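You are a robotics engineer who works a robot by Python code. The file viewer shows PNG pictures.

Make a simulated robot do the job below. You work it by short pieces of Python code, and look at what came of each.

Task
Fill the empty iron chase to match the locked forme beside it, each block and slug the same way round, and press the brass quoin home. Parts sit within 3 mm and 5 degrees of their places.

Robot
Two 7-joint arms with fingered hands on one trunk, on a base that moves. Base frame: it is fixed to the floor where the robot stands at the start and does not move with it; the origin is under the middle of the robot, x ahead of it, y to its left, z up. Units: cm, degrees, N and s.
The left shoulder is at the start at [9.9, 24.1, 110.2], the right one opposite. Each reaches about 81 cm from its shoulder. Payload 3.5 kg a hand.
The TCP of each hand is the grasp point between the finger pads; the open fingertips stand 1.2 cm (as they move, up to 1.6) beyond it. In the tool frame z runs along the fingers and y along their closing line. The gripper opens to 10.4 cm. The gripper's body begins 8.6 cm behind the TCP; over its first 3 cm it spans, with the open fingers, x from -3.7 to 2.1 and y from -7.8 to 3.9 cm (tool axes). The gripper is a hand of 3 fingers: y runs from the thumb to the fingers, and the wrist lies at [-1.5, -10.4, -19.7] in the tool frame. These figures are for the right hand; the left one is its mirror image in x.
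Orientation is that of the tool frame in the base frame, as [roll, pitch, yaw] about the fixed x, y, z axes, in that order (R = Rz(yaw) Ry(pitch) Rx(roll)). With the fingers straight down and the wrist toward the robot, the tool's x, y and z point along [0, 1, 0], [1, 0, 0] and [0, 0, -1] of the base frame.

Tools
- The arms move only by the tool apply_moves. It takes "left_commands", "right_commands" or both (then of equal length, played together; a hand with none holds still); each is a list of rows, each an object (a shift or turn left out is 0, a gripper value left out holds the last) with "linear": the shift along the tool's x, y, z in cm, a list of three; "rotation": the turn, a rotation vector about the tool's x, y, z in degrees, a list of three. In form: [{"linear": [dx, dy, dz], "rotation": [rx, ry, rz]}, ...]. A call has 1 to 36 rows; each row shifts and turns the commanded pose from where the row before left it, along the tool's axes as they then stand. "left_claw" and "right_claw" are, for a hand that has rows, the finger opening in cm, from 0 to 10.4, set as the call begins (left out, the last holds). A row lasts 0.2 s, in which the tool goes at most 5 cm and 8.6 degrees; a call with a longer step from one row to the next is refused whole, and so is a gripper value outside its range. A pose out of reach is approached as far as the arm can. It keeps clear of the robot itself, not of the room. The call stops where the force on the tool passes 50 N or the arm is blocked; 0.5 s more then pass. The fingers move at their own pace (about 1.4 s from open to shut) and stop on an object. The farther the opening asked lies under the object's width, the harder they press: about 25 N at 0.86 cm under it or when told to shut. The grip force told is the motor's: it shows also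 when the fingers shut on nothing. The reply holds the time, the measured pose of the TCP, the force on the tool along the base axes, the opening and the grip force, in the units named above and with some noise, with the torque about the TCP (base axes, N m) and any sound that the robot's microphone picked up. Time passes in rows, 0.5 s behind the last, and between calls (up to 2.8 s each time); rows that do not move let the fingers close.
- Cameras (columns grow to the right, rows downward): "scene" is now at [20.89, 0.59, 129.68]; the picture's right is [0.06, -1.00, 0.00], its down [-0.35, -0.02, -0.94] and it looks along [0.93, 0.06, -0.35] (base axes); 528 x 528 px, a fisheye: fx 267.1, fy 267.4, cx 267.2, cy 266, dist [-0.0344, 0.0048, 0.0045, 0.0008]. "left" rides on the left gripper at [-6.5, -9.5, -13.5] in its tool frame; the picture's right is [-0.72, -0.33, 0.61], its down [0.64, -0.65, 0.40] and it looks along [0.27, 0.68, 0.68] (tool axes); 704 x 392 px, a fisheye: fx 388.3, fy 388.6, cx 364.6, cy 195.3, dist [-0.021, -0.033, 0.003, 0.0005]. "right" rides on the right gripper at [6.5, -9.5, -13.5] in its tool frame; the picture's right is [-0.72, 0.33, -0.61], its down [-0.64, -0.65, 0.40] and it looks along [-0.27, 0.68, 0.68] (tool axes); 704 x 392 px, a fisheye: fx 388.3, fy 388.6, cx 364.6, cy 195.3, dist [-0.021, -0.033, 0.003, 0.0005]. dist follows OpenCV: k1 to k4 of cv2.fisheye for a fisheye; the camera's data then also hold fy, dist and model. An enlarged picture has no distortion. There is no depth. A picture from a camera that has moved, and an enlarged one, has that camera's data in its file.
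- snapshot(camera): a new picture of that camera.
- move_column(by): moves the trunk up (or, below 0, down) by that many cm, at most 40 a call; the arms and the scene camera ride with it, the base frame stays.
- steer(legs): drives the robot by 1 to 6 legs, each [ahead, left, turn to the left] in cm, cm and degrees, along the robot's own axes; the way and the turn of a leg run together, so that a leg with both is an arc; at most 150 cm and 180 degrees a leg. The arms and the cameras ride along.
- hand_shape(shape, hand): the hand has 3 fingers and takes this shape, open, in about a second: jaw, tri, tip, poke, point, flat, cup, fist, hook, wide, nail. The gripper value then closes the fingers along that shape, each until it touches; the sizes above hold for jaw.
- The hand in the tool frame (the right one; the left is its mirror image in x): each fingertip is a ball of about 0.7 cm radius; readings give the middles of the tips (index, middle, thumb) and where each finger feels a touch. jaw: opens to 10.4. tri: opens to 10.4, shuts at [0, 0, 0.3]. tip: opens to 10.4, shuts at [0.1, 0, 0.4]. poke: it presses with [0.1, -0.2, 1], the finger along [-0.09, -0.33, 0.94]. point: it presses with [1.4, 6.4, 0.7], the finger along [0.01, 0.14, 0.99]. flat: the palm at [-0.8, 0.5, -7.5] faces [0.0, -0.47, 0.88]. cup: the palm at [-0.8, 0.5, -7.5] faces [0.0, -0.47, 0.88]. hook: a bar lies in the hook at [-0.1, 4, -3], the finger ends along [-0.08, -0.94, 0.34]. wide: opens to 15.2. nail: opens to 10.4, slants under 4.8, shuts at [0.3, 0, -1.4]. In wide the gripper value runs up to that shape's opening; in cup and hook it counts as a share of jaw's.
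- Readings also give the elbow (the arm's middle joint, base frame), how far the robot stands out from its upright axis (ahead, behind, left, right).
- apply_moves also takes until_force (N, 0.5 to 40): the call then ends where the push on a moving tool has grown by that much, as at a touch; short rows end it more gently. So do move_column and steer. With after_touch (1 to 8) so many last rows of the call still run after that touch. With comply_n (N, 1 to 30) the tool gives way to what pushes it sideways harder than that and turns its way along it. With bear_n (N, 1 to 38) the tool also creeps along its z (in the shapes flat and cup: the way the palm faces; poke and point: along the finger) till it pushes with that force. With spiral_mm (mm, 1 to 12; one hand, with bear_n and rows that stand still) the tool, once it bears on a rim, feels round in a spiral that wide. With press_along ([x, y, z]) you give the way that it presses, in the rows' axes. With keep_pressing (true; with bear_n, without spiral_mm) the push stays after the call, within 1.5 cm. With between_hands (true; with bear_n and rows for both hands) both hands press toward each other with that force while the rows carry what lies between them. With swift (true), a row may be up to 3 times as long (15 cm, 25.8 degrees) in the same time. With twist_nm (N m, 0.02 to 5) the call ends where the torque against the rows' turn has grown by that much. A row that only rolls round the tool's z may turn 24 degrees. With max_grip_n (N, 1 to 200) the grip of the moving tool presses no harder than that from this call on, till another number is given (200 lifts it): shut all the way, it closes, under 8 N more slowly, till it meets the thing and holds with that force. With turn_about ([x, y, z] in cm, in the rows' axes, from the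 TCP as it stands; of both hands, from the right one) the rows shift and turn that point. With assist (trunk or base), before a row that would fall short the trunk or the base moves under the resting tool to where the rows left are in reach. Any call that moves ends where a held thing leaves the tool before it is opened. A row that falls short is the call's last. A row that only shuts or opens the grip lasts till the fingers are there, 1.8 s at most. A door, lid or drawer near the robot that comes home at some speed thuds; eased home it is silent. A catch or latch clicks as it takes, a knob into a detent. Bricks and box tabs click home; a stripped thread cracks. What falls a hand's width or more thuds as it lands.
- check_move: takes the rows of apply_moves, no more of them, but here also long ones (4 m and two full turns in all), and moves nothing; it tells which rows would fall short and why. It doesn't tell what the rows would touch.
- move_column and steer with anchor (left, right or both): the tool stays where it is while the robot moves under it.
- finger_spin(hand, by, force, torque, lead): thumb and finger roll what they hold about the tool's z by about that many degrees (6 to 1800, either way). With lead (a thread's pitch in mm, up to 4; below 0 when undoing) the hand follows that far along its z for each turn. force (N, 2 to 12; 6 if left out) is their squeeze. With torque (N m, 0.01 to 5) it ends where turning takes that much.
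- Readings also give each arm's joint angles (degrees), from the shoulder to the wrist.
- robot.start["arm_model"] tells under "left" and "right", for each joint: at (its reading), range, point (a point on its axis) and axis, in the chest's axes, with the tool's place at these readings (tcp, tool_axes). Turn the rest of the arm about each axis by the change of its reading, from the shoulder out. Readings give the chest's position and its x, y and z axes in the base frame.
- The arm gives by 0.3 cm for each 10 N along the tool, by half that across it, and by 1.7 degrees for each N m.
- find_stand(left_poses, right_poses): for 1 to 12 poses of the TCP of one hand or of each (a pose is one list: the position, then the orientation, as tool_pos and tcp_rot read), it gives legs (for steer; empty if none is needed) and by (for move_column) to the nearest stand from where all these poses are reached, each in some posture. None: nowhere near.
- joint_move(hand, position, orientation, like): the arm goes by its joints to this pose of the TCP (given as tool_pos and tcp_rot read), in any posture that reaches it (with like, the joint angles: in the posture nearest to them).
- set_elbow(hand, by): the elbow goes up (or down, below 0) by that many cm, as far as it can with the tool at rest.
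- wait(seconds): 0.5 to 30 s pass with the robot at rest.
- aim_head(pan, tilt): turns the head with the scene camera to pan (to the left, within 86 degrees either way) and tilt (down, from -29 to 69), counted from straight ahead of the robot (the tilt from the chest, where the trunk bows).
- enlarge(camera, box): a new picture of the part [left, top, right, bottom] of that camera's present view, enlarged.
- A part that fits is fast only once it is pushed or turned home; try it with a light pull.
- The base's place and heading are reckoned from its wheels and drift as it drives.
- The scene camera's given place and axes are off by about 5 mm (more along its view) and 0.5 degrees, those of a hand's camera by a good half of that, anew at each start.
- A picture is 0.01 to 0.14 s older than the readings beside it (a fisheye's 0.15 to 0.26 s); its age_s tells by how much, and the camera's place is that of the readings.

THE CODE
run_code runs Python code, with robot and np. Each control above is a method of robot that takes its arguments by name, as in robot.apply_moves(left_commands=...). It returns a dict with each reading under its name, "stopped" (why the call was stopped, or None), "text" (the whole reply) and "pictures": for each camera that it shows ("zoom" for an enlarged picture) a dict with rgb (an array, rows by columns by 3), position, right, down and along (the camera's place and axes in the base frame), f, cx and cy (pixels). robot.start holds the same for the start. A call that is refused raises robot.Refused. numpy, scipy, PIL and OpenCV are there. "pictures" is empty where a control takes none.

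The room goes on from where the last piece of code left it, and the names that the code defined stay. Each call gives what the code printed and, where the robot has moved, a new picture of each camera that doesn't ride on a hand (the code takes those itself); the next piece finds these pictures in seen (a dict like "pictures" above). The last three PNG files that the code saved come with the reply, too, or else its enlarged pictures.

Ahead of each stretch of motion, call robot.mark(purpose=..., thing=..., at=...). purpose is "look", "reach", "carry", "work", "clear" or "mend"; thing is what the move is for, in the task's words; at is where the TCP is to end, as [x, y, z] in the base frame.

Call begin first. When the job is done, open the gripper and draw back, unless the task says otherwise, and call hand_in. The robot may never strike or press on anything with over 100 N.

Request:
begin()

```text
The code runs in /workdir/runs/start0.
time: 0.0
left_tool_pos: [39.07, 26.58, 119.42]
left_tcp_rot: [180.0, 0.1, 90.0]
left_contact_force: [0.7, -0.5, 0.2]
left_wrist_torque: [-0.02, 0.03, -0.03]
left_opening: 10.37
left_grasp_force: 0.0
left_shape: jaw
left_fingertips: [[-0.66, 5.75, 0.27], [1.09, 5.92, 0.32], [-0.03, -5.98, 0.16]]
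left_joint angles: [133.7, 58.6, -57.9, 118.0, 100.4, -115.2, 60.9]
left_elbow: [24.58, 48.42, 120.51]
right_tool_pos: [39.63, -10.4, 119.42]
right_tcp_rot: [180.0, -0.1, 90.0]
right_contact_force: [-0.3, 0.0, -0.3]
right_wrist_torque: [0.0, 0.03, -0.01]
right_opening: 10.34
right_grasp_force: 0.0
right_shape: jaw
right_fingertips: [[0.59, 5.78, 0.31], [-1.04, 5.82, 0.43], [0.01, -5.94, 0.25]]
right_joint angles: [135.9, 29.1, -62.2, 112.7, 97.2, -115.2, 84.4]
right_elbow: [32.56, -36.44, 126.39]
trunk travel left (down, up): [-20.0, 55.4]
robot x, y, heading: [0.1, -0.22, 0.2]
stands out: [47.2, 24.0, 55.9, 43.4]
chest position: [7.96, -0.05, 110.54]
chest axes: [[0.9752, 0.0, -0.2213], [0.0, 1.0, 0.0], [0.2213, 0.0, 0.9752]]
head pan, tilt: [3.5, 20.5]
at 0 s; pictures: scene
```

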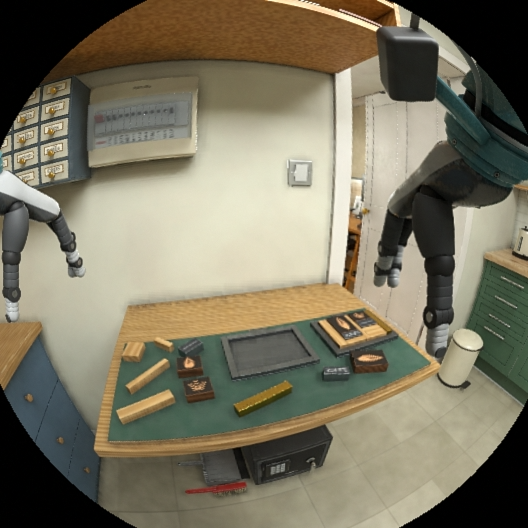

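```python
print(robot.start.keys())
p=robot.start['pictures']['scene']
print({k:v for k,v in p.items() if k!='rgb'})
print(robot.start['arm_model'])
for b in ([95,280,275,460],[200,280,360,440],[290,280,420,410]):
    r=robot.enlarge(camera='scene',box=b)
    z=r['pictures']['zoom']; print(z['rgb'].shape,{k:v for k,v in z.items() if k!='rgb'})
```

```text
dict_keys(['stopped', 'text', 'time', 'left_tool_pos', 'left_tcp_rot', 'left_contact_force', 'left_wrist_torque', 'left_opening', 'left_grasp_force', 'left_shape', 'left_fingertips', 'left_joint angles', 'left_elbow', 'right_tool_pos', 'right_tcp_rot', 'right_contact_force', 'right_wrist_torque', 'right_opening', 'right_grasp_force', 'right_shape', 'right_fingertips', 'right_joint angles', 'right_elbow', 'trunk travel left (down, up)', 'robot x, y, heading', 'stands out', 'chest position', 'chest axes', 'head pan, tilt', 'pictures', 'arm_model'])
{'position': array([ 20.89,   0.59, 129.68]), 'right': array([ 0.0608, -0.9982,  0.    ]), 'down': array([-0.3498, -0.0213, -0.9366]), 'along': array([ 0.9348,  0.0569, -0.3505]), 'f': 267.1, 'cx': 267.2, 'cy': 266.0, 'fy': 267.4, 'dist': array([-0.0344,  0.0048,  0.0045,  0.0008]), 'model': 'fisheye', 'age_s': 0.23}
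{'left': {'at': [133.72, 58.58, -57.87, 118.03, 100.44, -115.17, 60.88], 'range': [[-66.0, 170.0], [-23.0, 147.0], [-147.0, 147.0], [2.0, 144.0], [-164.0, 164.0], [-115.0, 115.0], [-172.0, 172.0]], 'point': [[2.0, 17.35, 0.0], [2.0, 24.05, 0.0], [5.41, 31.77, 3.26], [13.81, 48.52, 13.4], [14.61, 43.05, 20.95], [13.84, 28.08, 32.52], [18.04, 28.08, 28.97]], 'axis': [[0.0, -1.0, 0.0], [-0.6912, 0.0, 0.7227], [-0.3767, -0.8534, -0.3603], [0.9133, -0.2772, -0.2984], [0.0404, 0.7907, -0.6108], [-0.5641, -0.4865, -0.6672], [-0.7636, 0.0, 0.6457]], 'slides': [False, False, False, False, False, False, False], 'tcp': [28.39, 26.57, 15.59], 'tool_axes': [[0.0, 1.0, 0.0001], [0.9752, 0.0, 0.2213], [0.2213, 0.0001, -0.9752]]}, 'right': {'at': [135.94, 29.06, -62.2, 112.68, 97.25, -115.17, 84.35], 'range': [[-66.0, 170.0], [-23.0, 147.0], [-147.0, 147.0], [2.0, 144.0], [-164.0, 164.0], [-115.0, 115.0], [-172.0, 172.0]], 'point': [[2.0, -17.35, 0.0], [2.0, -24.05, 0.0], [7.5, -28.45, 5.68], [20.23, -36.48, 20.77], [19.41, -28.88, 26.18], [14.34, -11.83, 32.65], [18.54, -11.83, 29.1]], 'axis': [[0.0, -1.0, 0.0], [0.7186, 0.0, -0.6954], [0.6079, -0.4857, 0.6282], [-0.7932, -0.4076, 0.4524], [-0.2679, 0.9007, 0.3419], [0.6425, -0.0973, 0.76], [0.7637, 0.0001, -0.6456]], 'slides': [False, False, False, False, False, False, False], 'tcp': [28.89, -10.32, 15.72], 'tool_axes': [[-0.0008, 1.0, -0.0008], [0.9752, 0.0009, 0.2214], [0.2214, -0.0006, -0.9752]]}}
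(528, 528, 3) {'position': array([ 20.89,   0.59, 129.68]), 'right': array([ 0.0608, -0.9982,  0.    ]), 'down': array([-0.3498, -0.0213, -0.9366]), 'along': array([ 0.9348,  0.0569, -0.3505]), 'f': 480.8, 'cx': 500.9, 'cy': -25.5, 'age_s': 0.23}
(528, 528, 3) {'position': array([ 20.89,   0.59, 129.68]), 'right': array([ 0.0608, -0.9982,  0.    ]), 'down': array([-0.3498, -0.0213, -0.9366]), 'along': array([ 0.9348,  0.0569, -0.3505]), 'f': 685.6, 'cx': 219.3, 'cy': -36.3, 'age_s': 0.23}
(528, 528, 3) {'position': array([ 20.89,   0.59, 129.68]), 'right': array([ 0.0608, -0.9982,  0.    ]), 'down': array([-0.3498, -0.0213, -0.9366]), 'along': array([ 0.9348,  0.0569, -0.3505]), 'f': 794.1, 'cx': -68.2, 'cy': -37.8, 'age_s': 0.23}
at 0 s; pictures: 002_zoom.png, 003_zoom.png, 004_zoom.png
```

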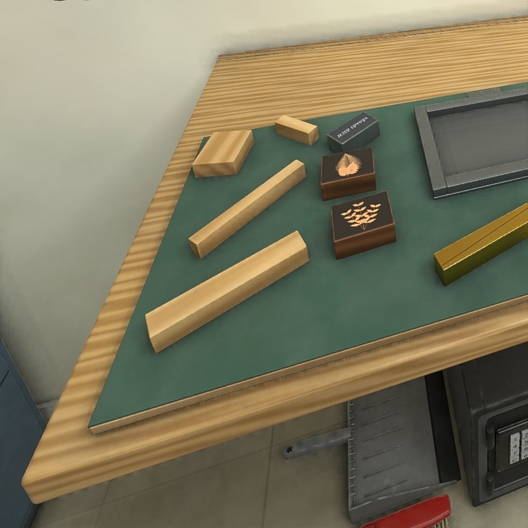

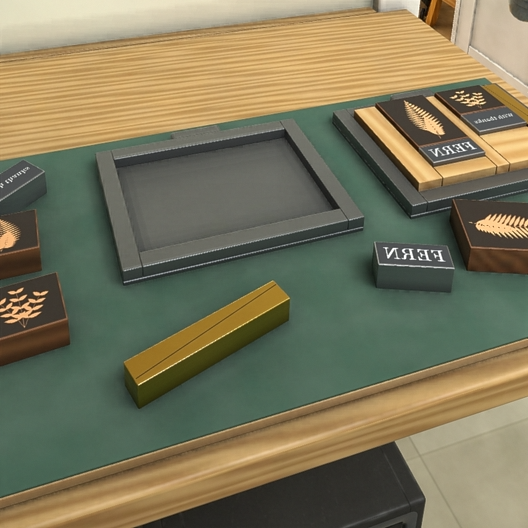

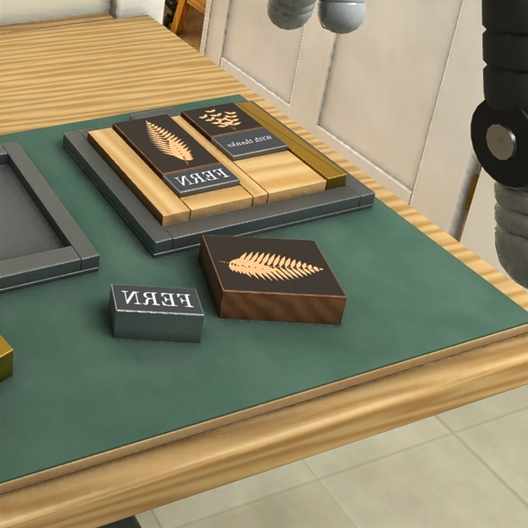

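```python
from PIL import Image
import cv2, pickle
P={}
def save(name,rgb,scale=1):
    im=Image.fromarray(np.asarray(rgb).astype(np.uint8))
    if scale!=1: im=im.resize((int(im.width*scale),int(im.height*scale)),Image.LANCZOS)
    im.save(name+'.png')
def zoom(name,cam,box,scale=2,show=True):
    z=robot.enlarge(camera=cam,box=box)['pictures']['zoom']
    P[name]=z
    if show: save(name,z['rgb'],scale)
    return z
def snap(name,cam,scale=2,show=True):
    z=robot.snapshot(camera=cam)['pictures'][cam]
    P[name]=z
    if show: save(name,z['rgb'],scale)
    return z
zoom('forme0','scene',[308,288,400,380])
snap('L0','left');snap('R0','right')
for k in ('forme0','L0','R0'): print({a:v for a,v in P[k].items() if a!='rgb'})
```

```text
{'position': array([ 20.89,   0.59, 129.68]), 'right': array([ 0.0608, -0.9982,  0.    ]), 'down': array([-0.3498, -0.0213, -0.9366]), 'along': array([ 0.9348,  0.0569, -0.3505]), 'f': 1200.2, 'cx': -185.4, 'cy': -91.9, 'age_s': 0.23}
{'position': array([ 29.65,  20.11, 132.83]), 'right': array([-0.3265, -0.7177, -0.6151]), 'down': array([-0.6511,  0.6425, -0.404 ]), 'along': array([ 0.6852,  0.2686, -0.6771]), 'f': 388.3, 'cx': 364.6, 'cy': 195.3, 'fy': 388.6, 'dist': array([-0.021 , -0.033 ,  0.003 ,  0.0005]), 'model': 'fisheye', 'age_s': 0.155}
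{'position': array([ 30.02,  -3.84, 133.02]), 'right': array([ 0.3275, -0.7188,  0.6132]), 'down': array([-0.6524, -0.6415, -0.4036]), 'along': array([ 0.6835, -0.2679, -0.6791]), 'f': 388.3, 'cx': 364.6, 'cy': 195.3, 'fy': 388.6, 'dist': array([-0.021 , -0.033 ,  0.003 ,  0.0005]), 'model': 'fisheye', 'age_s': 0.195}
at 0 s; pictures: forme0.png, L0.png, R0.png
```

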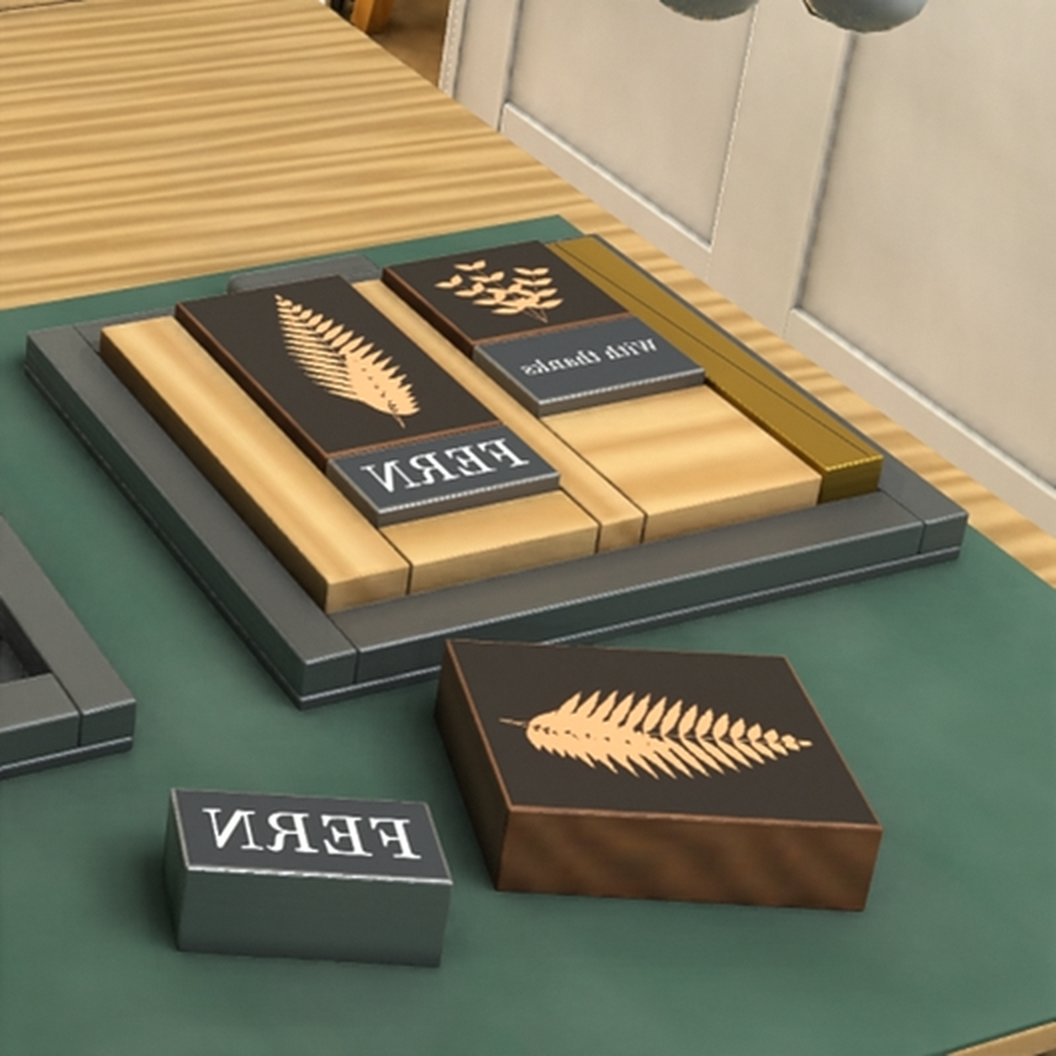

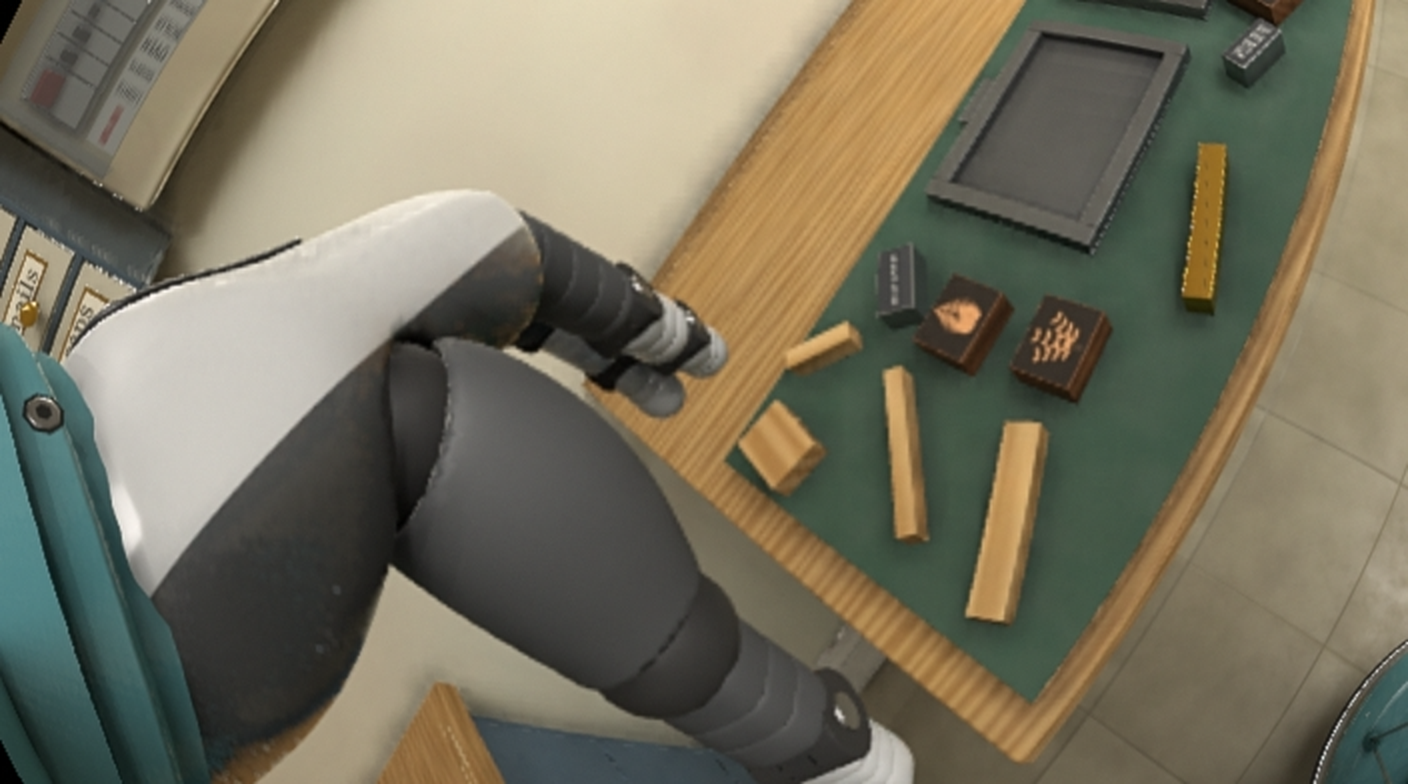

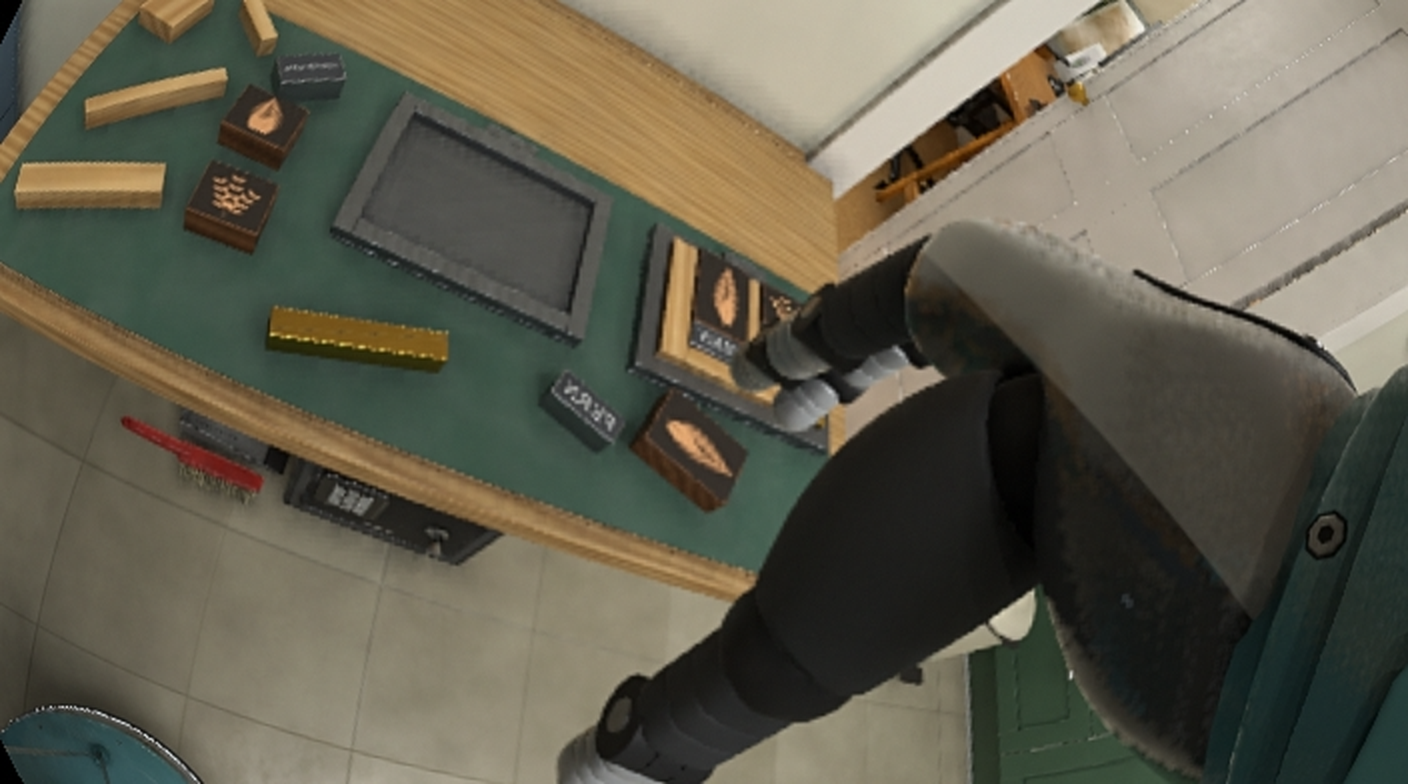

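```python
zoom('sA','scene',[115,325,215,425])
zoom('sB','scene',[215,305,325,415])
zoom('sC','scene',[150,325,220,395])
```

```text
at 0 s; pictures: sA.png, sB.png, sC.png
```

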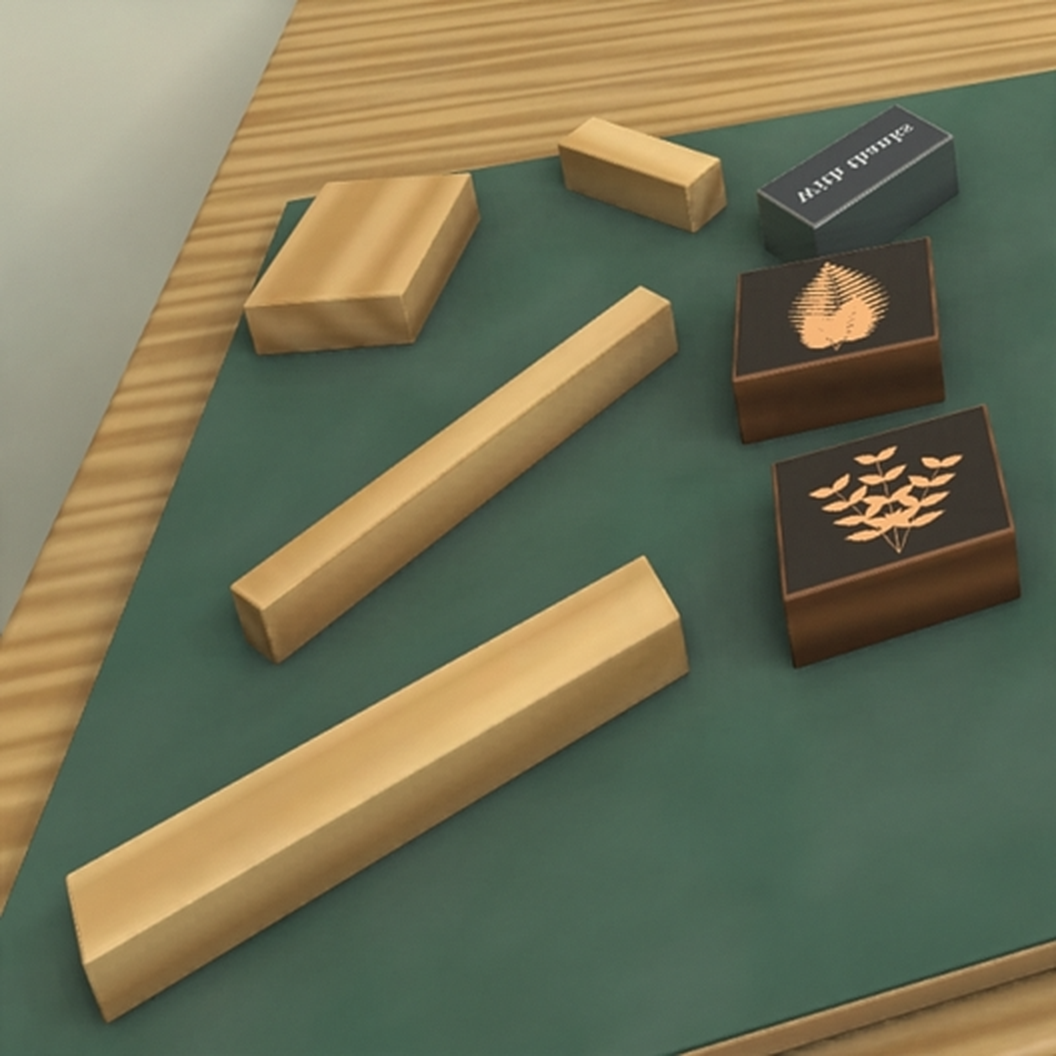

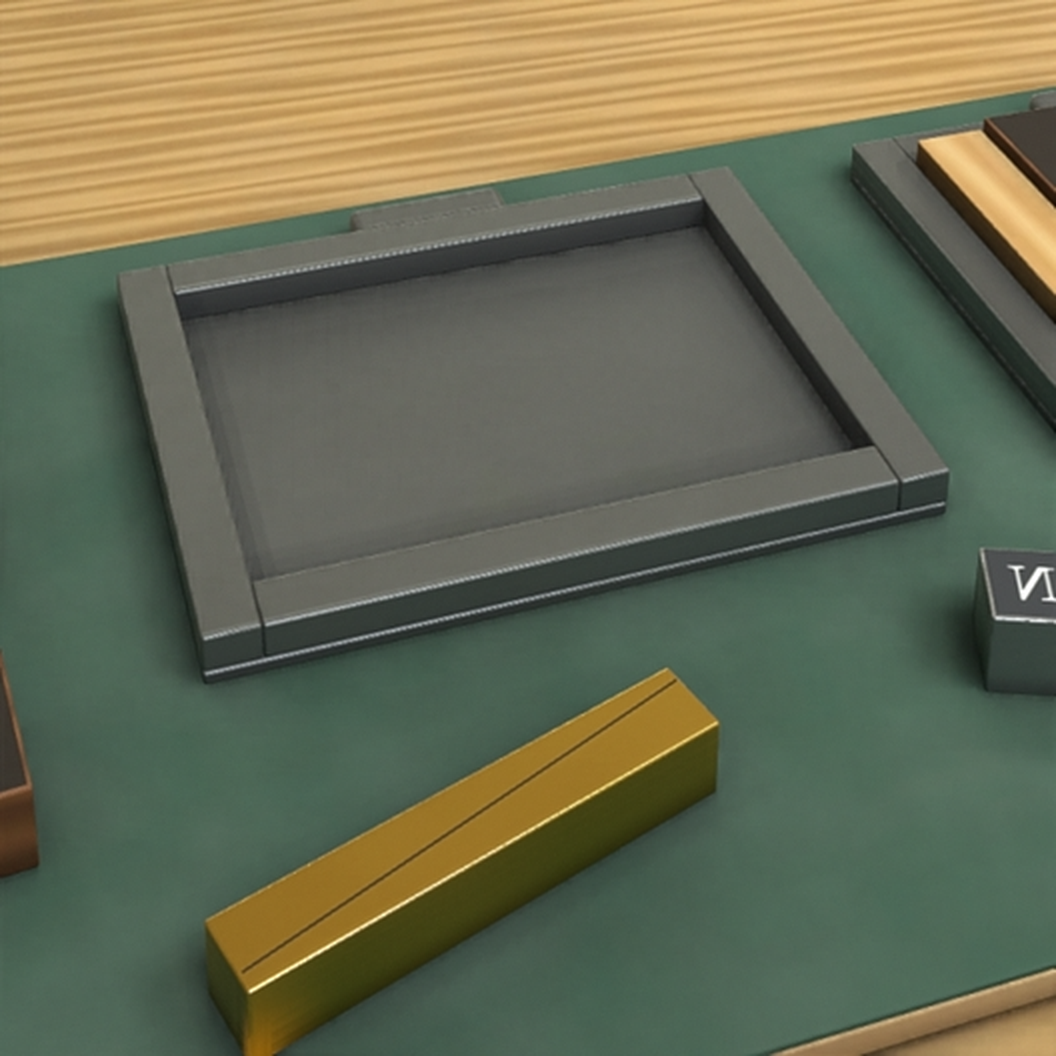

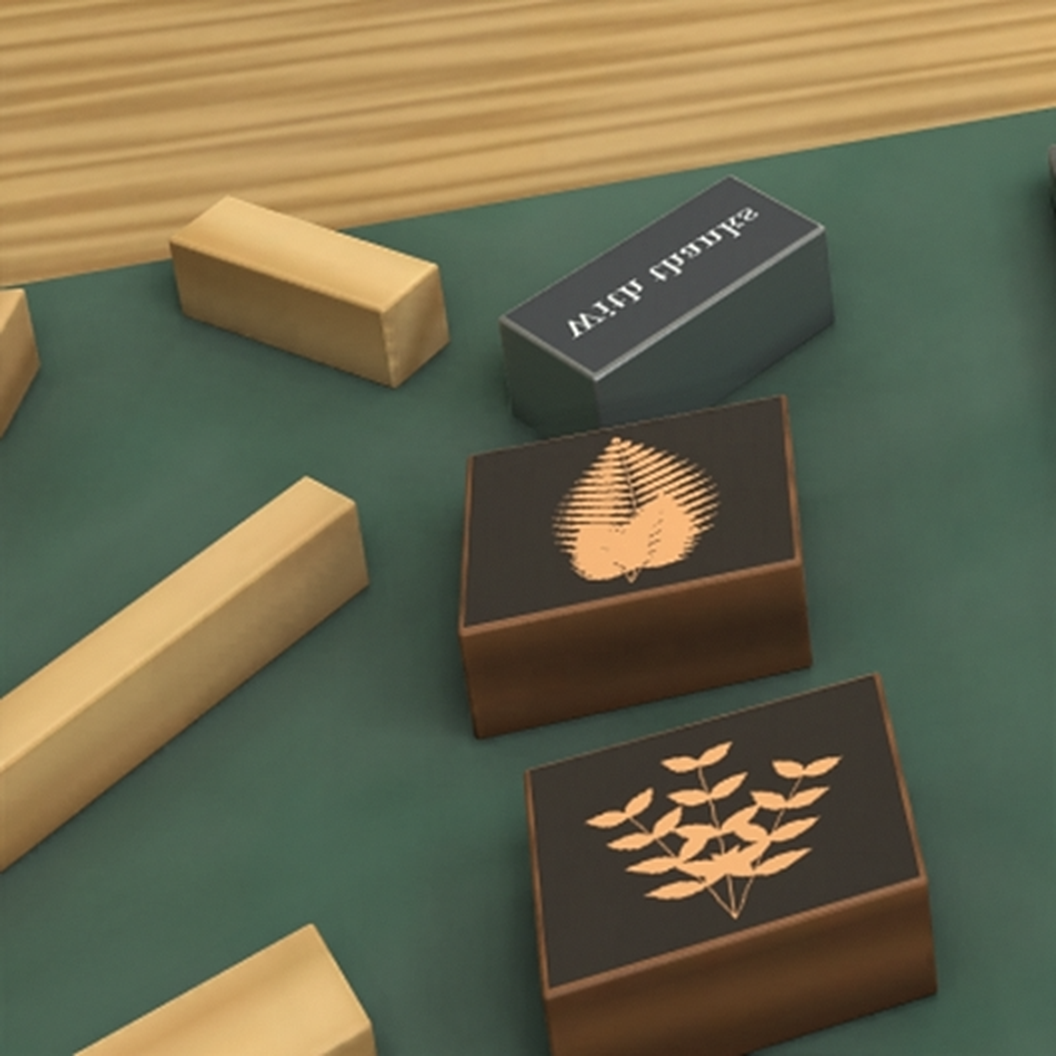

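```python
zoom('lA','left',[360,125,560,325],1.5)
zoom('lB','left',[450,0,650,200],1.5)
zoom('rA','right',[0,0,170,170],1.5)
print(P['lA']['rgb'].shape)
```

```text
(704, 704, 3)
at 0 s; pictures: lA.png, lB.png, rA.png
```

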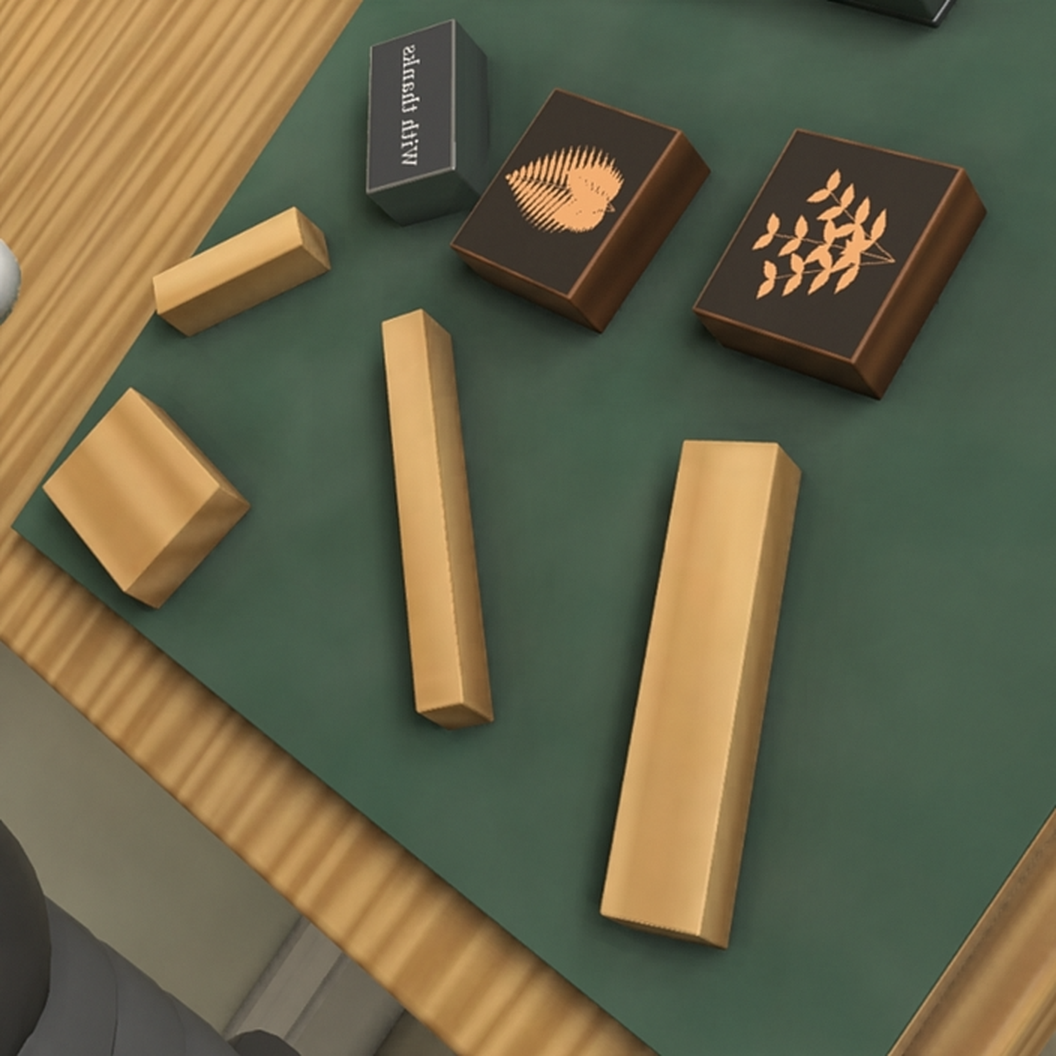

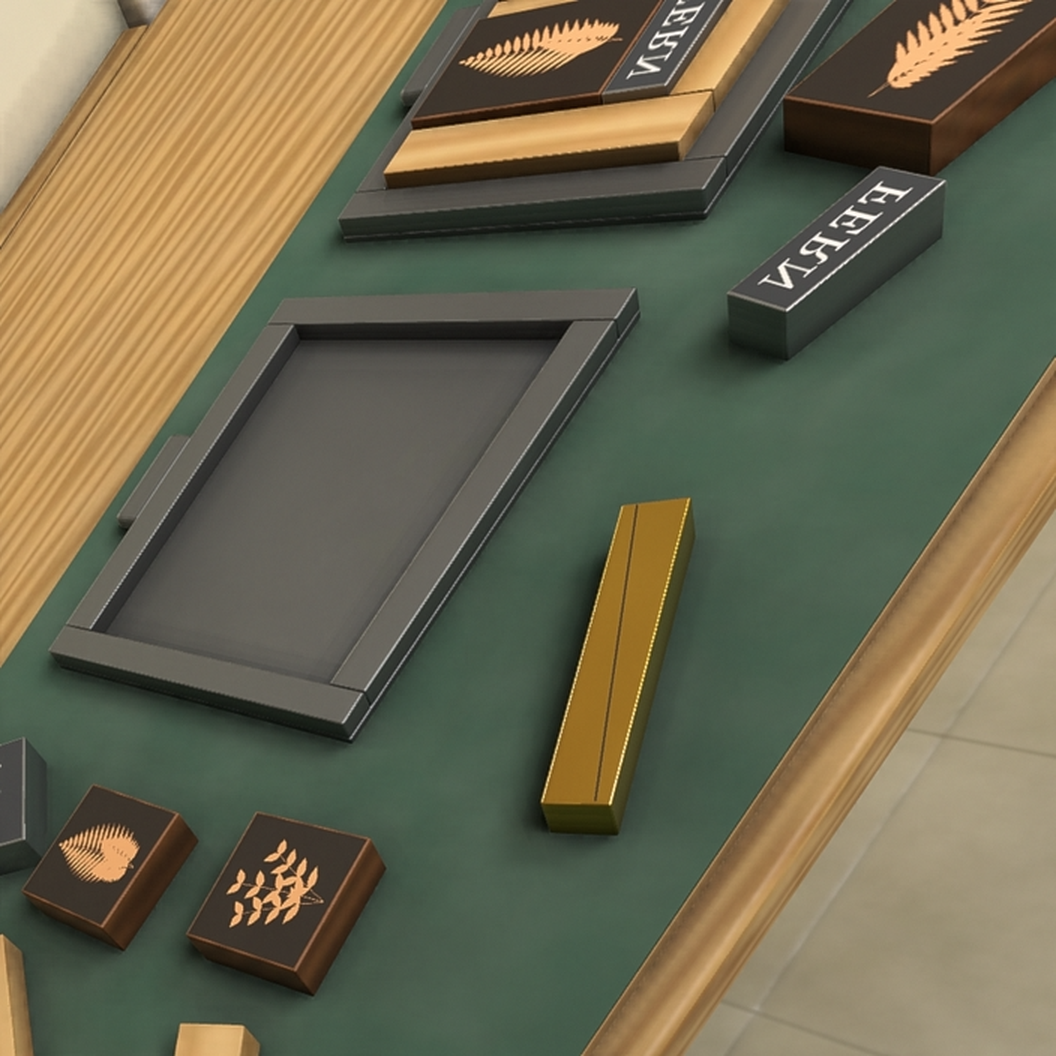

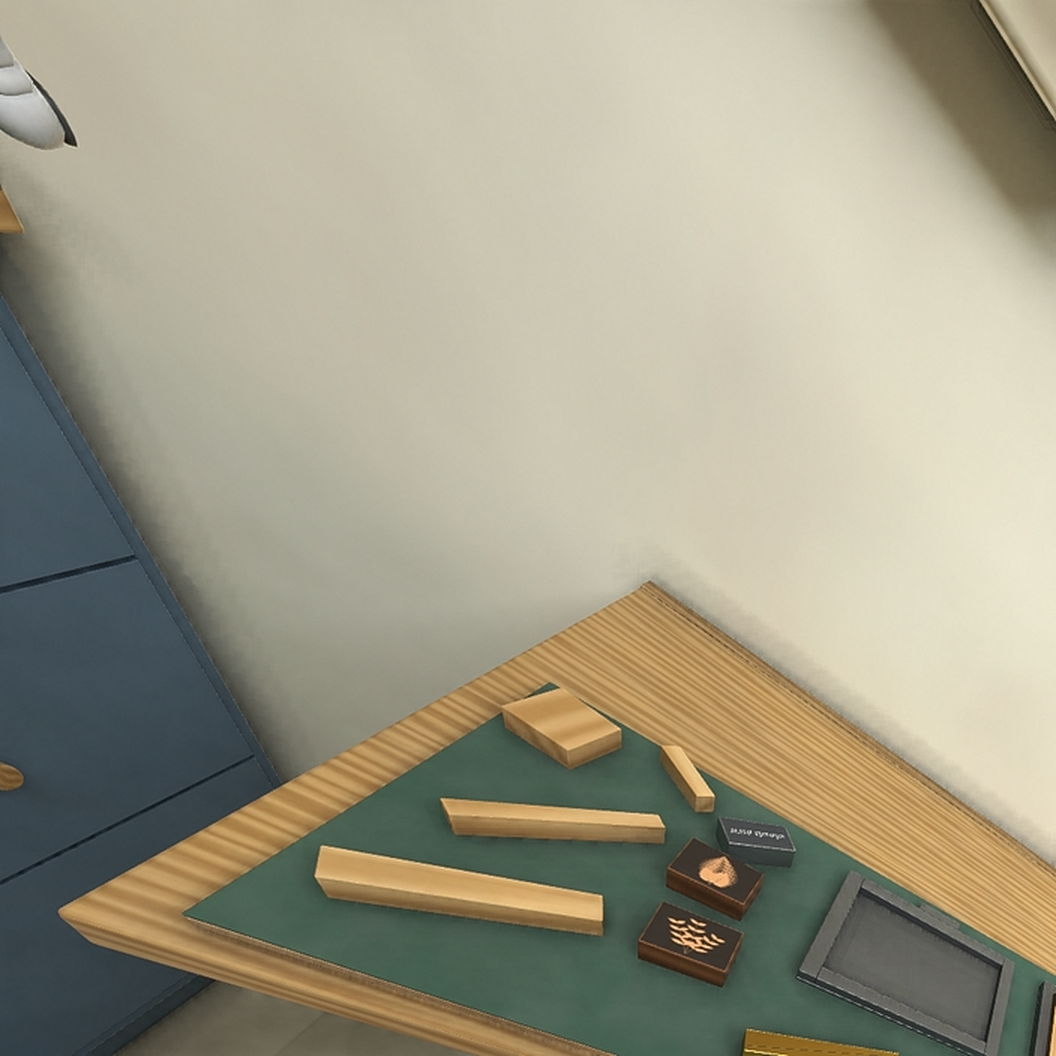

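```python
zoom('rB','right',[125,25,325,225],1.5)
zoom('rC','right',[260,100,430,270],1.5)
```

```text
at 0 s; pictures: rB.png, rC.png
```

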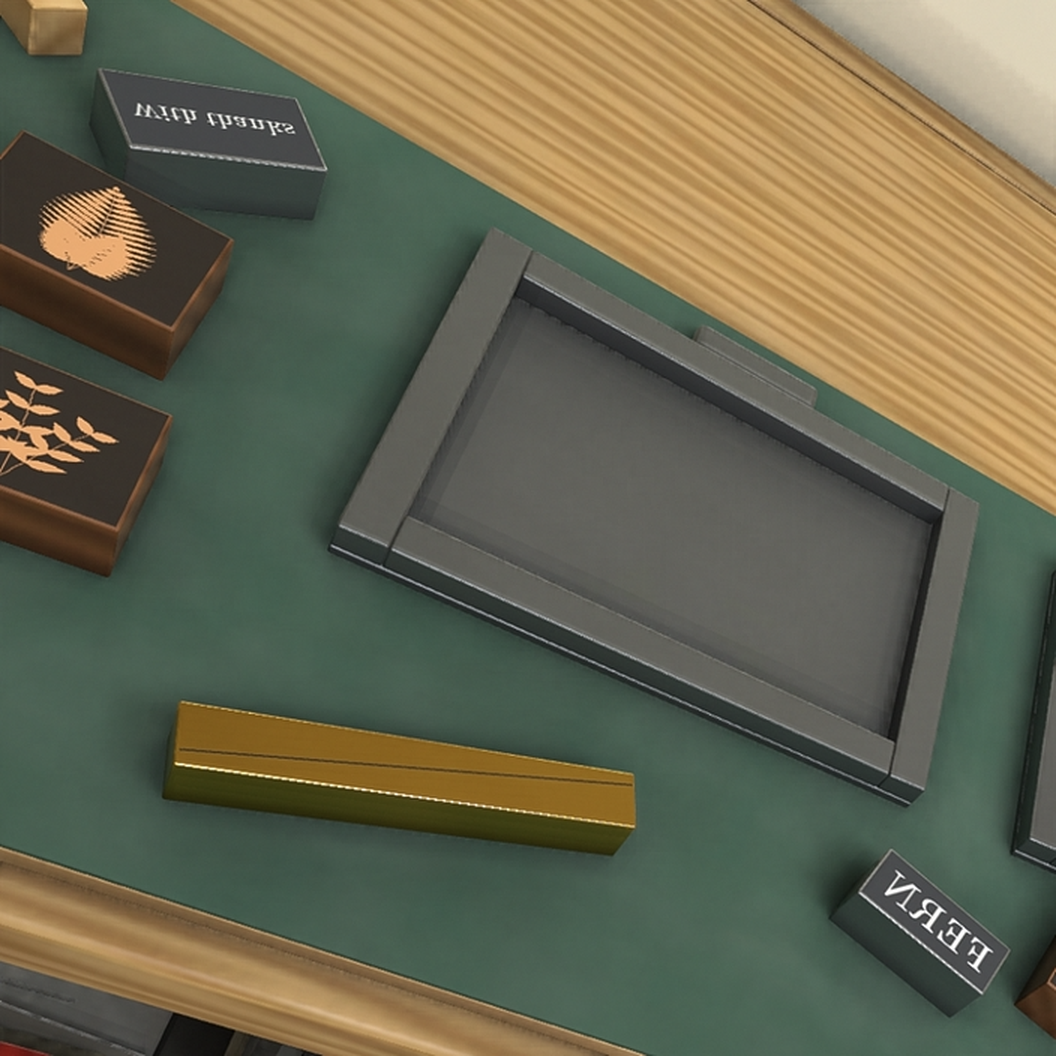

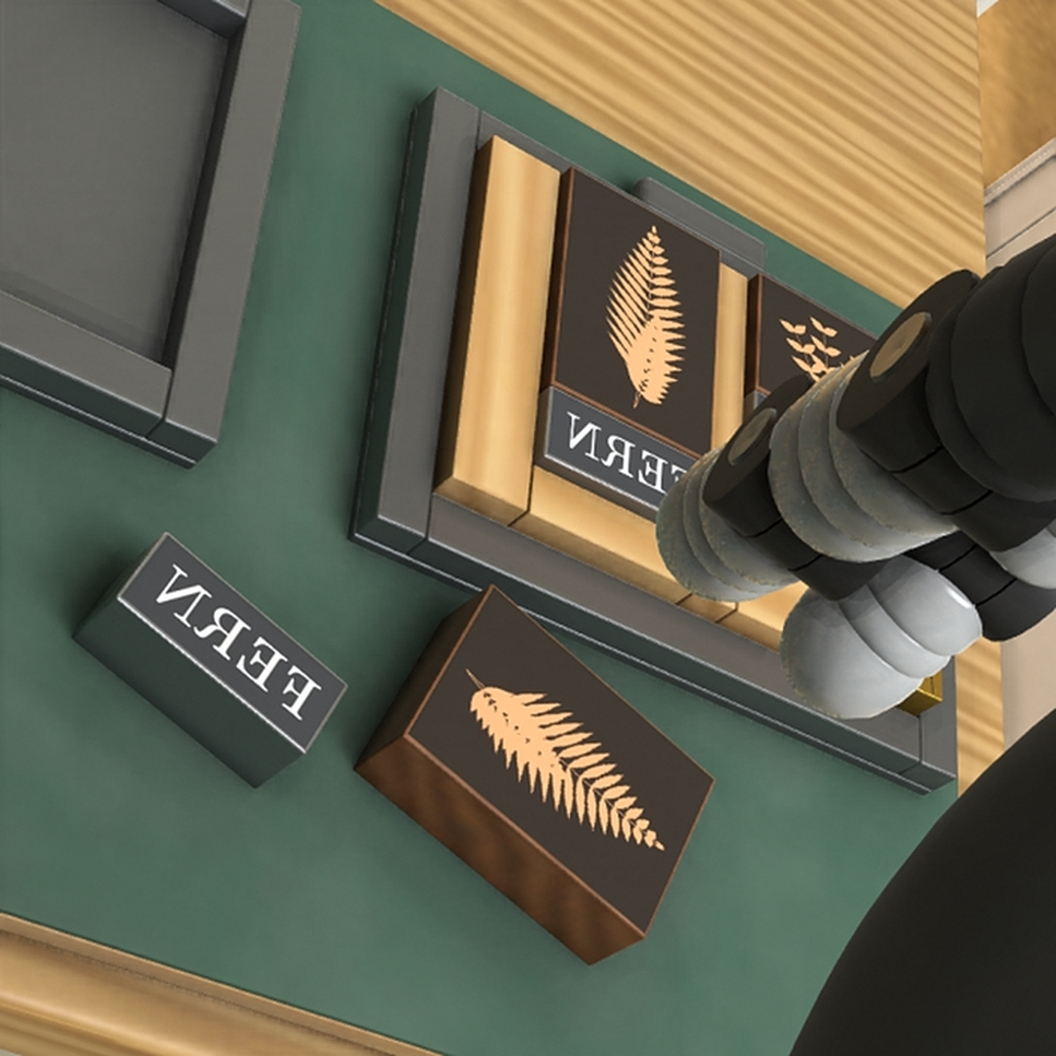

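```python
from scipy.optimize import least_squares
from scipy.spatial.transform import Rotation as Rot
SC={'sA':2,'sB':2,'sC':2,'forme0':2,'lA':1.5,'lB':1.5,'rA':1.5,'rB':1.5,'rC':1.5}
CAM={k:('scene' if k[0] in 'sf' else 'left' if k[0]=='l' else 'right') for k in SC}
# corner code: L/R, F/N, t/b
O={
'W':{'sA':dict(LFt=(67,877),RFt=(644,556),RNt=(680,614),LNt=(85,963),LNb=(108,1022),RNb=(689,670)),
     'lA':dict(RFt=(684,441),RNt=(778,443),LNt=(700,935),LFt=(601,914),RNb=(801,472),LNb=(727,948)),
     'rA':dict(LFt=(321,846),LNt=(315,876),RFt=(603,896),RNt=(603,921),LNb=(326,895),RNb=(602,935))},
'N':{'sA':dict(LFt=(231,587),RFt=(641,286),RNt=(670,302),LNt=(262,609),LNb=(277,663),RNb=(678,350)),
     'lA':dict(RFt=(382,322),RNt=(421,309),LNt=(463,701),LFt=(417,712),RNb=(450,335),LNb=(493,720))},
'Q':{'sA':dict(LFt=(328,182),RFt=(470,173),RNt=(403,295),LNt=(245,305),LNb=(257,353),RNb=(414,342),RFb=(480,217)),
     'lA':dict(RFt=(131,388),RNt=(221,486),LNt=(125,591),LFt=(44,487),RNb=(249,506),LNb=(156,607))},
'S':{'sC':dict(LNt=(169,241),LFt=(229,196),RFt=(438,265),RNt=(384,311),LNb=(181,310),RNb=(393,388),RFb=(449,344)),
     'lA':dict(LFt=(153,273),RFt=(296,207),RNt=(302,246),LNt=(158,313),LNb=(188,335),RNb=(330,268),RFb=(324,234))},
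'T':{'sC':dict(LFt=(500,321),RFt=(732,176),RNt=(825,227),LNt=(597,379),RNb=(833,321),LFb=(513,412)),
     'lA':dict(RFt=(371,46),RNt=(455,19),LNt=(455,168),LFt=(367,193),LFb=(404,224)),
     'rB':dict(LFt=(100,69),RFt=(297,97),RNt=(326,169),LNt=(130,147),RNb=(313,219),LFb=(90,122))},
'D':{'sC':dict(LFt=(469,457),RFt=(786,395),RNt=(802,560),LNt=(460,631),LNb=(477,739),RNb=(811,665)),
     'lA':dict(RFt=(556,89),RNt=(681,129),LNt=(570,298),LFt=(451,246),RNb=(711,171),LNb=(600,332)),
     'rB':dict(LFt=(22,131),RFt=(234,239),RNt=(171,329),RNb=(163,379))},
'G':{'sA':dict(LFt=(772,463),RFt=(986,405),RNt=(1014,528),LNt=(783,598),LNb=(795,667),RNb=(1020,596)),
     'lA':dict(RFt=(797,129),RNt=(963,167),LNt=(853,364),LFt=(694,310),RNb=(987,210),LNb=(880,400)),
     'lB':dict(RFt=(257,812),RNt=(370,837),LNt=(296,967),LFt=(187,935),RNb=(386,867),LNb=(312,995)),
     'rB':dict(RFt=(172,414),RNt=(117,529),RNb=(108,576))},
'K':{'sB':dict(LFt=(207,922),RFt=(668,669),RNt=(719,722),LNt=(249,992),RNb=(716,791)),
     'lB':dict(RFt=(621,505),RNt=(691,498),LNt=(612,806),LFt=(541,802),LNb=(618,834),LFb=(549,831)),
     'rB':dict(LFt=(181,701),RFt=(634,773),RNt=(636,826),LNt=(175,764),LNb=(163,798),RNb=(613,855))},
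'F':{'forme0':dict(LFt=(172,789),RFt=(427,803),RNt=(452,881),LNt=(185,868),LNb=(178,949),RNb=(440,966)),
     'rC':dict(LFt=(166,533),RFt=(347,685),RNt=(305,752),LNt=(118,598),LNb=(74,636),RNb=(258,787)),
     'lB':dict(LFt=(728,293),RFt=(882,166),RNt=(945,180),LNt=(787,310),LNb=(787,360),LFb=(729,343),RNb=(941,233)),
     'rB':dict(LFt=(891,850),RFt=(1009,950),RNt=(981,993),LNt=(860,891),LNb=(832,916),RNb=(950,1016))},
'B':{'forme0':dict(LFt=(445,640),RFt=(787,656),RNt=(881,826),LNt=(511,809),LNb=(497,890),RNb=(864,910),LFb=(435,714)),
     'rC':dict(LFt=(491,586),RFt=(715,779),RNt=(645,937),LNt=(407,736),LNb=(356,769),RNb=(591,965)),
     'lB':dict(LFt=(784,97),LNt=(933,123),LFb=(785,151))},
'C':{'sB':dict(LFt=(118,271),RFt=(728,167),RNt=(949,469),LNt=(203,640),LNb=(205,684),RNb=(946,512)),
     'lB':dict(RFt=(283,298),RNt=(636,289),LNt=(346,725),LFt=(51,651),LNb=(351,742)),
     'rB':dict(LFt=(495,228),RFt=(979,503),RNt=(923,790),LNt=(338,526),LNb=(328,549),RNb=(909,806))},
'Ci':{'sB':dict(LFt=(175,293),RFt=(704,196),RNt=(875,446),LNt=(254,581)),
     'lB':dict(RFt=(296,324),RNt=(574,320),LNt=(330,686),LFt=(87,628)),
     'rB':dict(LFt=(524,275),RFt=(943,513),RNt=(894,742),LNt=(408,516))},
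'R':{'forme0':dict(LFt=(27,331),LNt=(305,661),RNt=(968,511),LNb=(303,709),RNb=(962,556)),
     'rC':dict(LFt=(439,87),LNt=(377,514),RNt=(957,776),LNb=(350,539),RNb=(925,793)),
     'lB':dict(LFt=(338,219),LNt=(705,191),LFb=(343,241),LNb=(706,219))},
}
def camRt(p,e=None):
    R=np.array([p['right'],p['down'],p['along']],float)
    U,_,Vt=np.linalg.svd(R); R=U@Vt
    t=np.array(p['position'],float)
    if e is not None:
        t=t+R.T@e[:3]; R=Rot.from_rotvec(np.radians(e[3:])).as_matrix()@R
    return R,t
def proj(p,X,e=None):
    R,t=camRt(p,e); c=(np.atleast_2d(X)-t)@R.T
    if p.get('model')=='fisheye':
        r=np.hypot(c[:,0],c[:,1]); th=np.arctan2(r,c[:,2]); k=p['dist']
        td=th*(1+k[0]*th**2+k[1]*th**4+k[2]*th**6+k[3]*th**8)
        return np.stack([p['f']*td*c[:,0]/r+p['cx'],p['fy']*td*c[:,1]/r+p['cy']],1)
    return np.stack([p['f']*c[:,0]/c[:,2]+p['cx'],p['f']*c[:,1]/c[:,2]+p['cy']],1)
def ray(p,uv,e=None):
    R,t=camRt(p,e); d=np.array([(uv[0]-p['cx'])/p['f'],(uv[1]-p['cy'])/p['f'],1])@R
    return t,d/np.linalg.norm(d)
def onz(p,uv,z,e=None):
    t,d=ray(p,uv,e); return t+d*(z-t[2])/d[2]
def unsc(uv,s): return (np.array(uv,float)+0.5)/s-0.5
def tri(obs):
    A=np.zeros((3,3));b=np.zeros(3)
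    for im,uv in obs:
        t,d=ray(P[im],unsc(uv,SC[im])); M=np.eye(3)-np.outer(d,d);A+=M;b+=M@t
    return np.linalg.solve(A,b)
for n in ('C','K','G'):
  for c in ('LNt','RNt','RFt','LNb'):
    ob=[(im,d[c]) for im,d in O[n].items() if c in d]
    print(n,c,tri(ob).round(2))
```

```text
C LNt [59.12  9.7  91.46]
C RNt [65.92 -8.47 91.64]
C RFt [79.73 -3.32 91.59]
C LNb [59.26  9.75 90.06]
K LNt [49.92  7.   92.01]
K RNt [56.89 -2.22 92.16]
K RFt [58.45 -1.12 92.06]
K LNb [50.02  6.89 89.93]
G LNt [51.76 17.25 92.61]
G RNt [54.17 12.36 92.32]
G RFt [58.08 14.2  92.22]
G LNb [51.83 17.29 90.27]
at 0 s; pictures: none, as the robot has not moved
```

```python
def corner(b,c,z0):
    cx,cy,th,l,w,h=b; t=np.radians(th)
    u=np.array([np.cos(t),np.sin(t)]);v=np.array([-u[1],u[0]])
    xy=np.array([cx,cy])+u*l/2*(1 if c[0]=='R' else -1)+v*w/2*(1 if c[1]=='F' else -1)
    return np.array([xy[0],xy[1],z0+(h if c[2]=='t' else 0)])
names=list(O)
init={}
for n in names:
    pts={}
    for im,d in O[n].items():
        for c,uv in d.items():
            if c[2]=='t': pts.setdefault(c,onz(P[im],unsc(uv,SC[im]),92)[:2])
    u=pts['RNt']-pts['LNt']; v=pts['LFt']-pts['LNt']; c=pts['LNt']+u/2+v/2
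    init[n]=[c[0],c[1],np.degrees(np.arctan2(u[1],u[0])),np.linalg.norm(u),np.linalg.norm(v),2]
cams=['scene','left','right']
def unpack(x):
    E={c:x[1+6*i:7+6*i] for i,c in enumerate(cams)}
    Bx={n:x[19+6*i:25+6*i] for i,n in enumerate(names)}
    return x[0],E,Bx
def res(x,det=False):
    z0,E,Bx=unpack(x); r=[];L=[]
    for n in names:
        for im,d in O[n].items():
            X=np.array([corner(Bx[n],c,z0) for c in d]); uv=np.array([unsc(q,SC[im]) for q in d.values()])
            e=(proj(P[im],X,E[CAM[im]])-uv)*SC[im]
            r+=list(e.ravel()/1.5); L+=[(n,im,c,ee.round(1)) for c,ee in zip(d,e)]
    if det: return L
    for c in cams:
        s=1 if c=='scene' else 0.6
        r+=list(E[c]/(s*np.array([.4,.4,.6,.4,.4,.4])))
    return np.array(r)
x0=np.concatenate([[90],np.zeros(18)]+[init[n] for n in names])
sol=least_squares(res,x0,loss='soft_l1')
z0,E,BX=unpack(sol.x)
np.set_printoptions(suppress=True,linewidth=160)
print(z0,np.sqrt(np.mean(sol.fun**2)))
for c in cams: print(c,E[c].round(2))
for n in names: print(n,BX[n].round(2))
print([l for l in res(sol.x,True) if np.abs(l[3]).max()>3])
cov=np.linalg.inv(sol.jac.T@sol.jac); sd=np.sqrt(np.diag(cov)); print(sd[0],sd[19:25],sd[-12:-6])
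```

```text
89.70449460414898 0.7001036421302103
scene [-0.05 -0.15 -0.13  0.08 -0.19  0.3 ]
left [ 0.09  0.06  0.23  0.21 -0.02 -0.03]
right [ 0.07 -0.03 -0.1  -0.07  0.01 -0.15]
W [ 48.39  24.81 -44.77  11.77   2.27   1.77]
N [ 56.87  27.84 -26.16  11.77   1.28   1.77]
Q [ 63.99  35.21 -80.03   4.33   5.44   1.71]
S [  68.42   28.69 -110.12    5.45    1.48    1.78]
T [ 67.79  21.16 -32.24   5.4    2.84   2.19]
D [ 61.54  19.57 -69.18   5.42   4.26   2.26]
G [ 55.1   15.82 -64.66   5.43   4.29   2.26]
K [ 54.41   2.94 -52.72  11.74   1.88   1.98]
F [ 61.59 -11.57 -90.51   5.41   2.2    2.21]
B [ 65.3  -19.95 -90.2    7.77   5.4    2.22]
C [ 69.93   3.18 -69.3   19.74  14.87   1.33]
Ci [ 69.89   3.15 -69.37  16.79  11.97   1.39]
R [ 78.51 -19.5  -69.22  19.76  14.85   1.37]
[('S', 'lA', 'LFt', array([-0. ,  3.8])), ('G', 'lB', 'LNt', array([-1. ,  3.9])), ('C', 'lB', 'LNt', array([-3.1, -0.8])), ('R', 'forme0', 'RNb', array([-3.7, -1.1])), ('R', 'lB', 'LNt', array([-1.6, -3.1]))]
0.7215530422398347 [0.42086587 0.3369575  0.21498893 0.18161217 0.04595733 0.04685433] [0.72155733 0.2238208  0.2130989  0.26266161 0.19387491 0.07096957]
at 0 s; pictures: none, as the robot has not moved
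```

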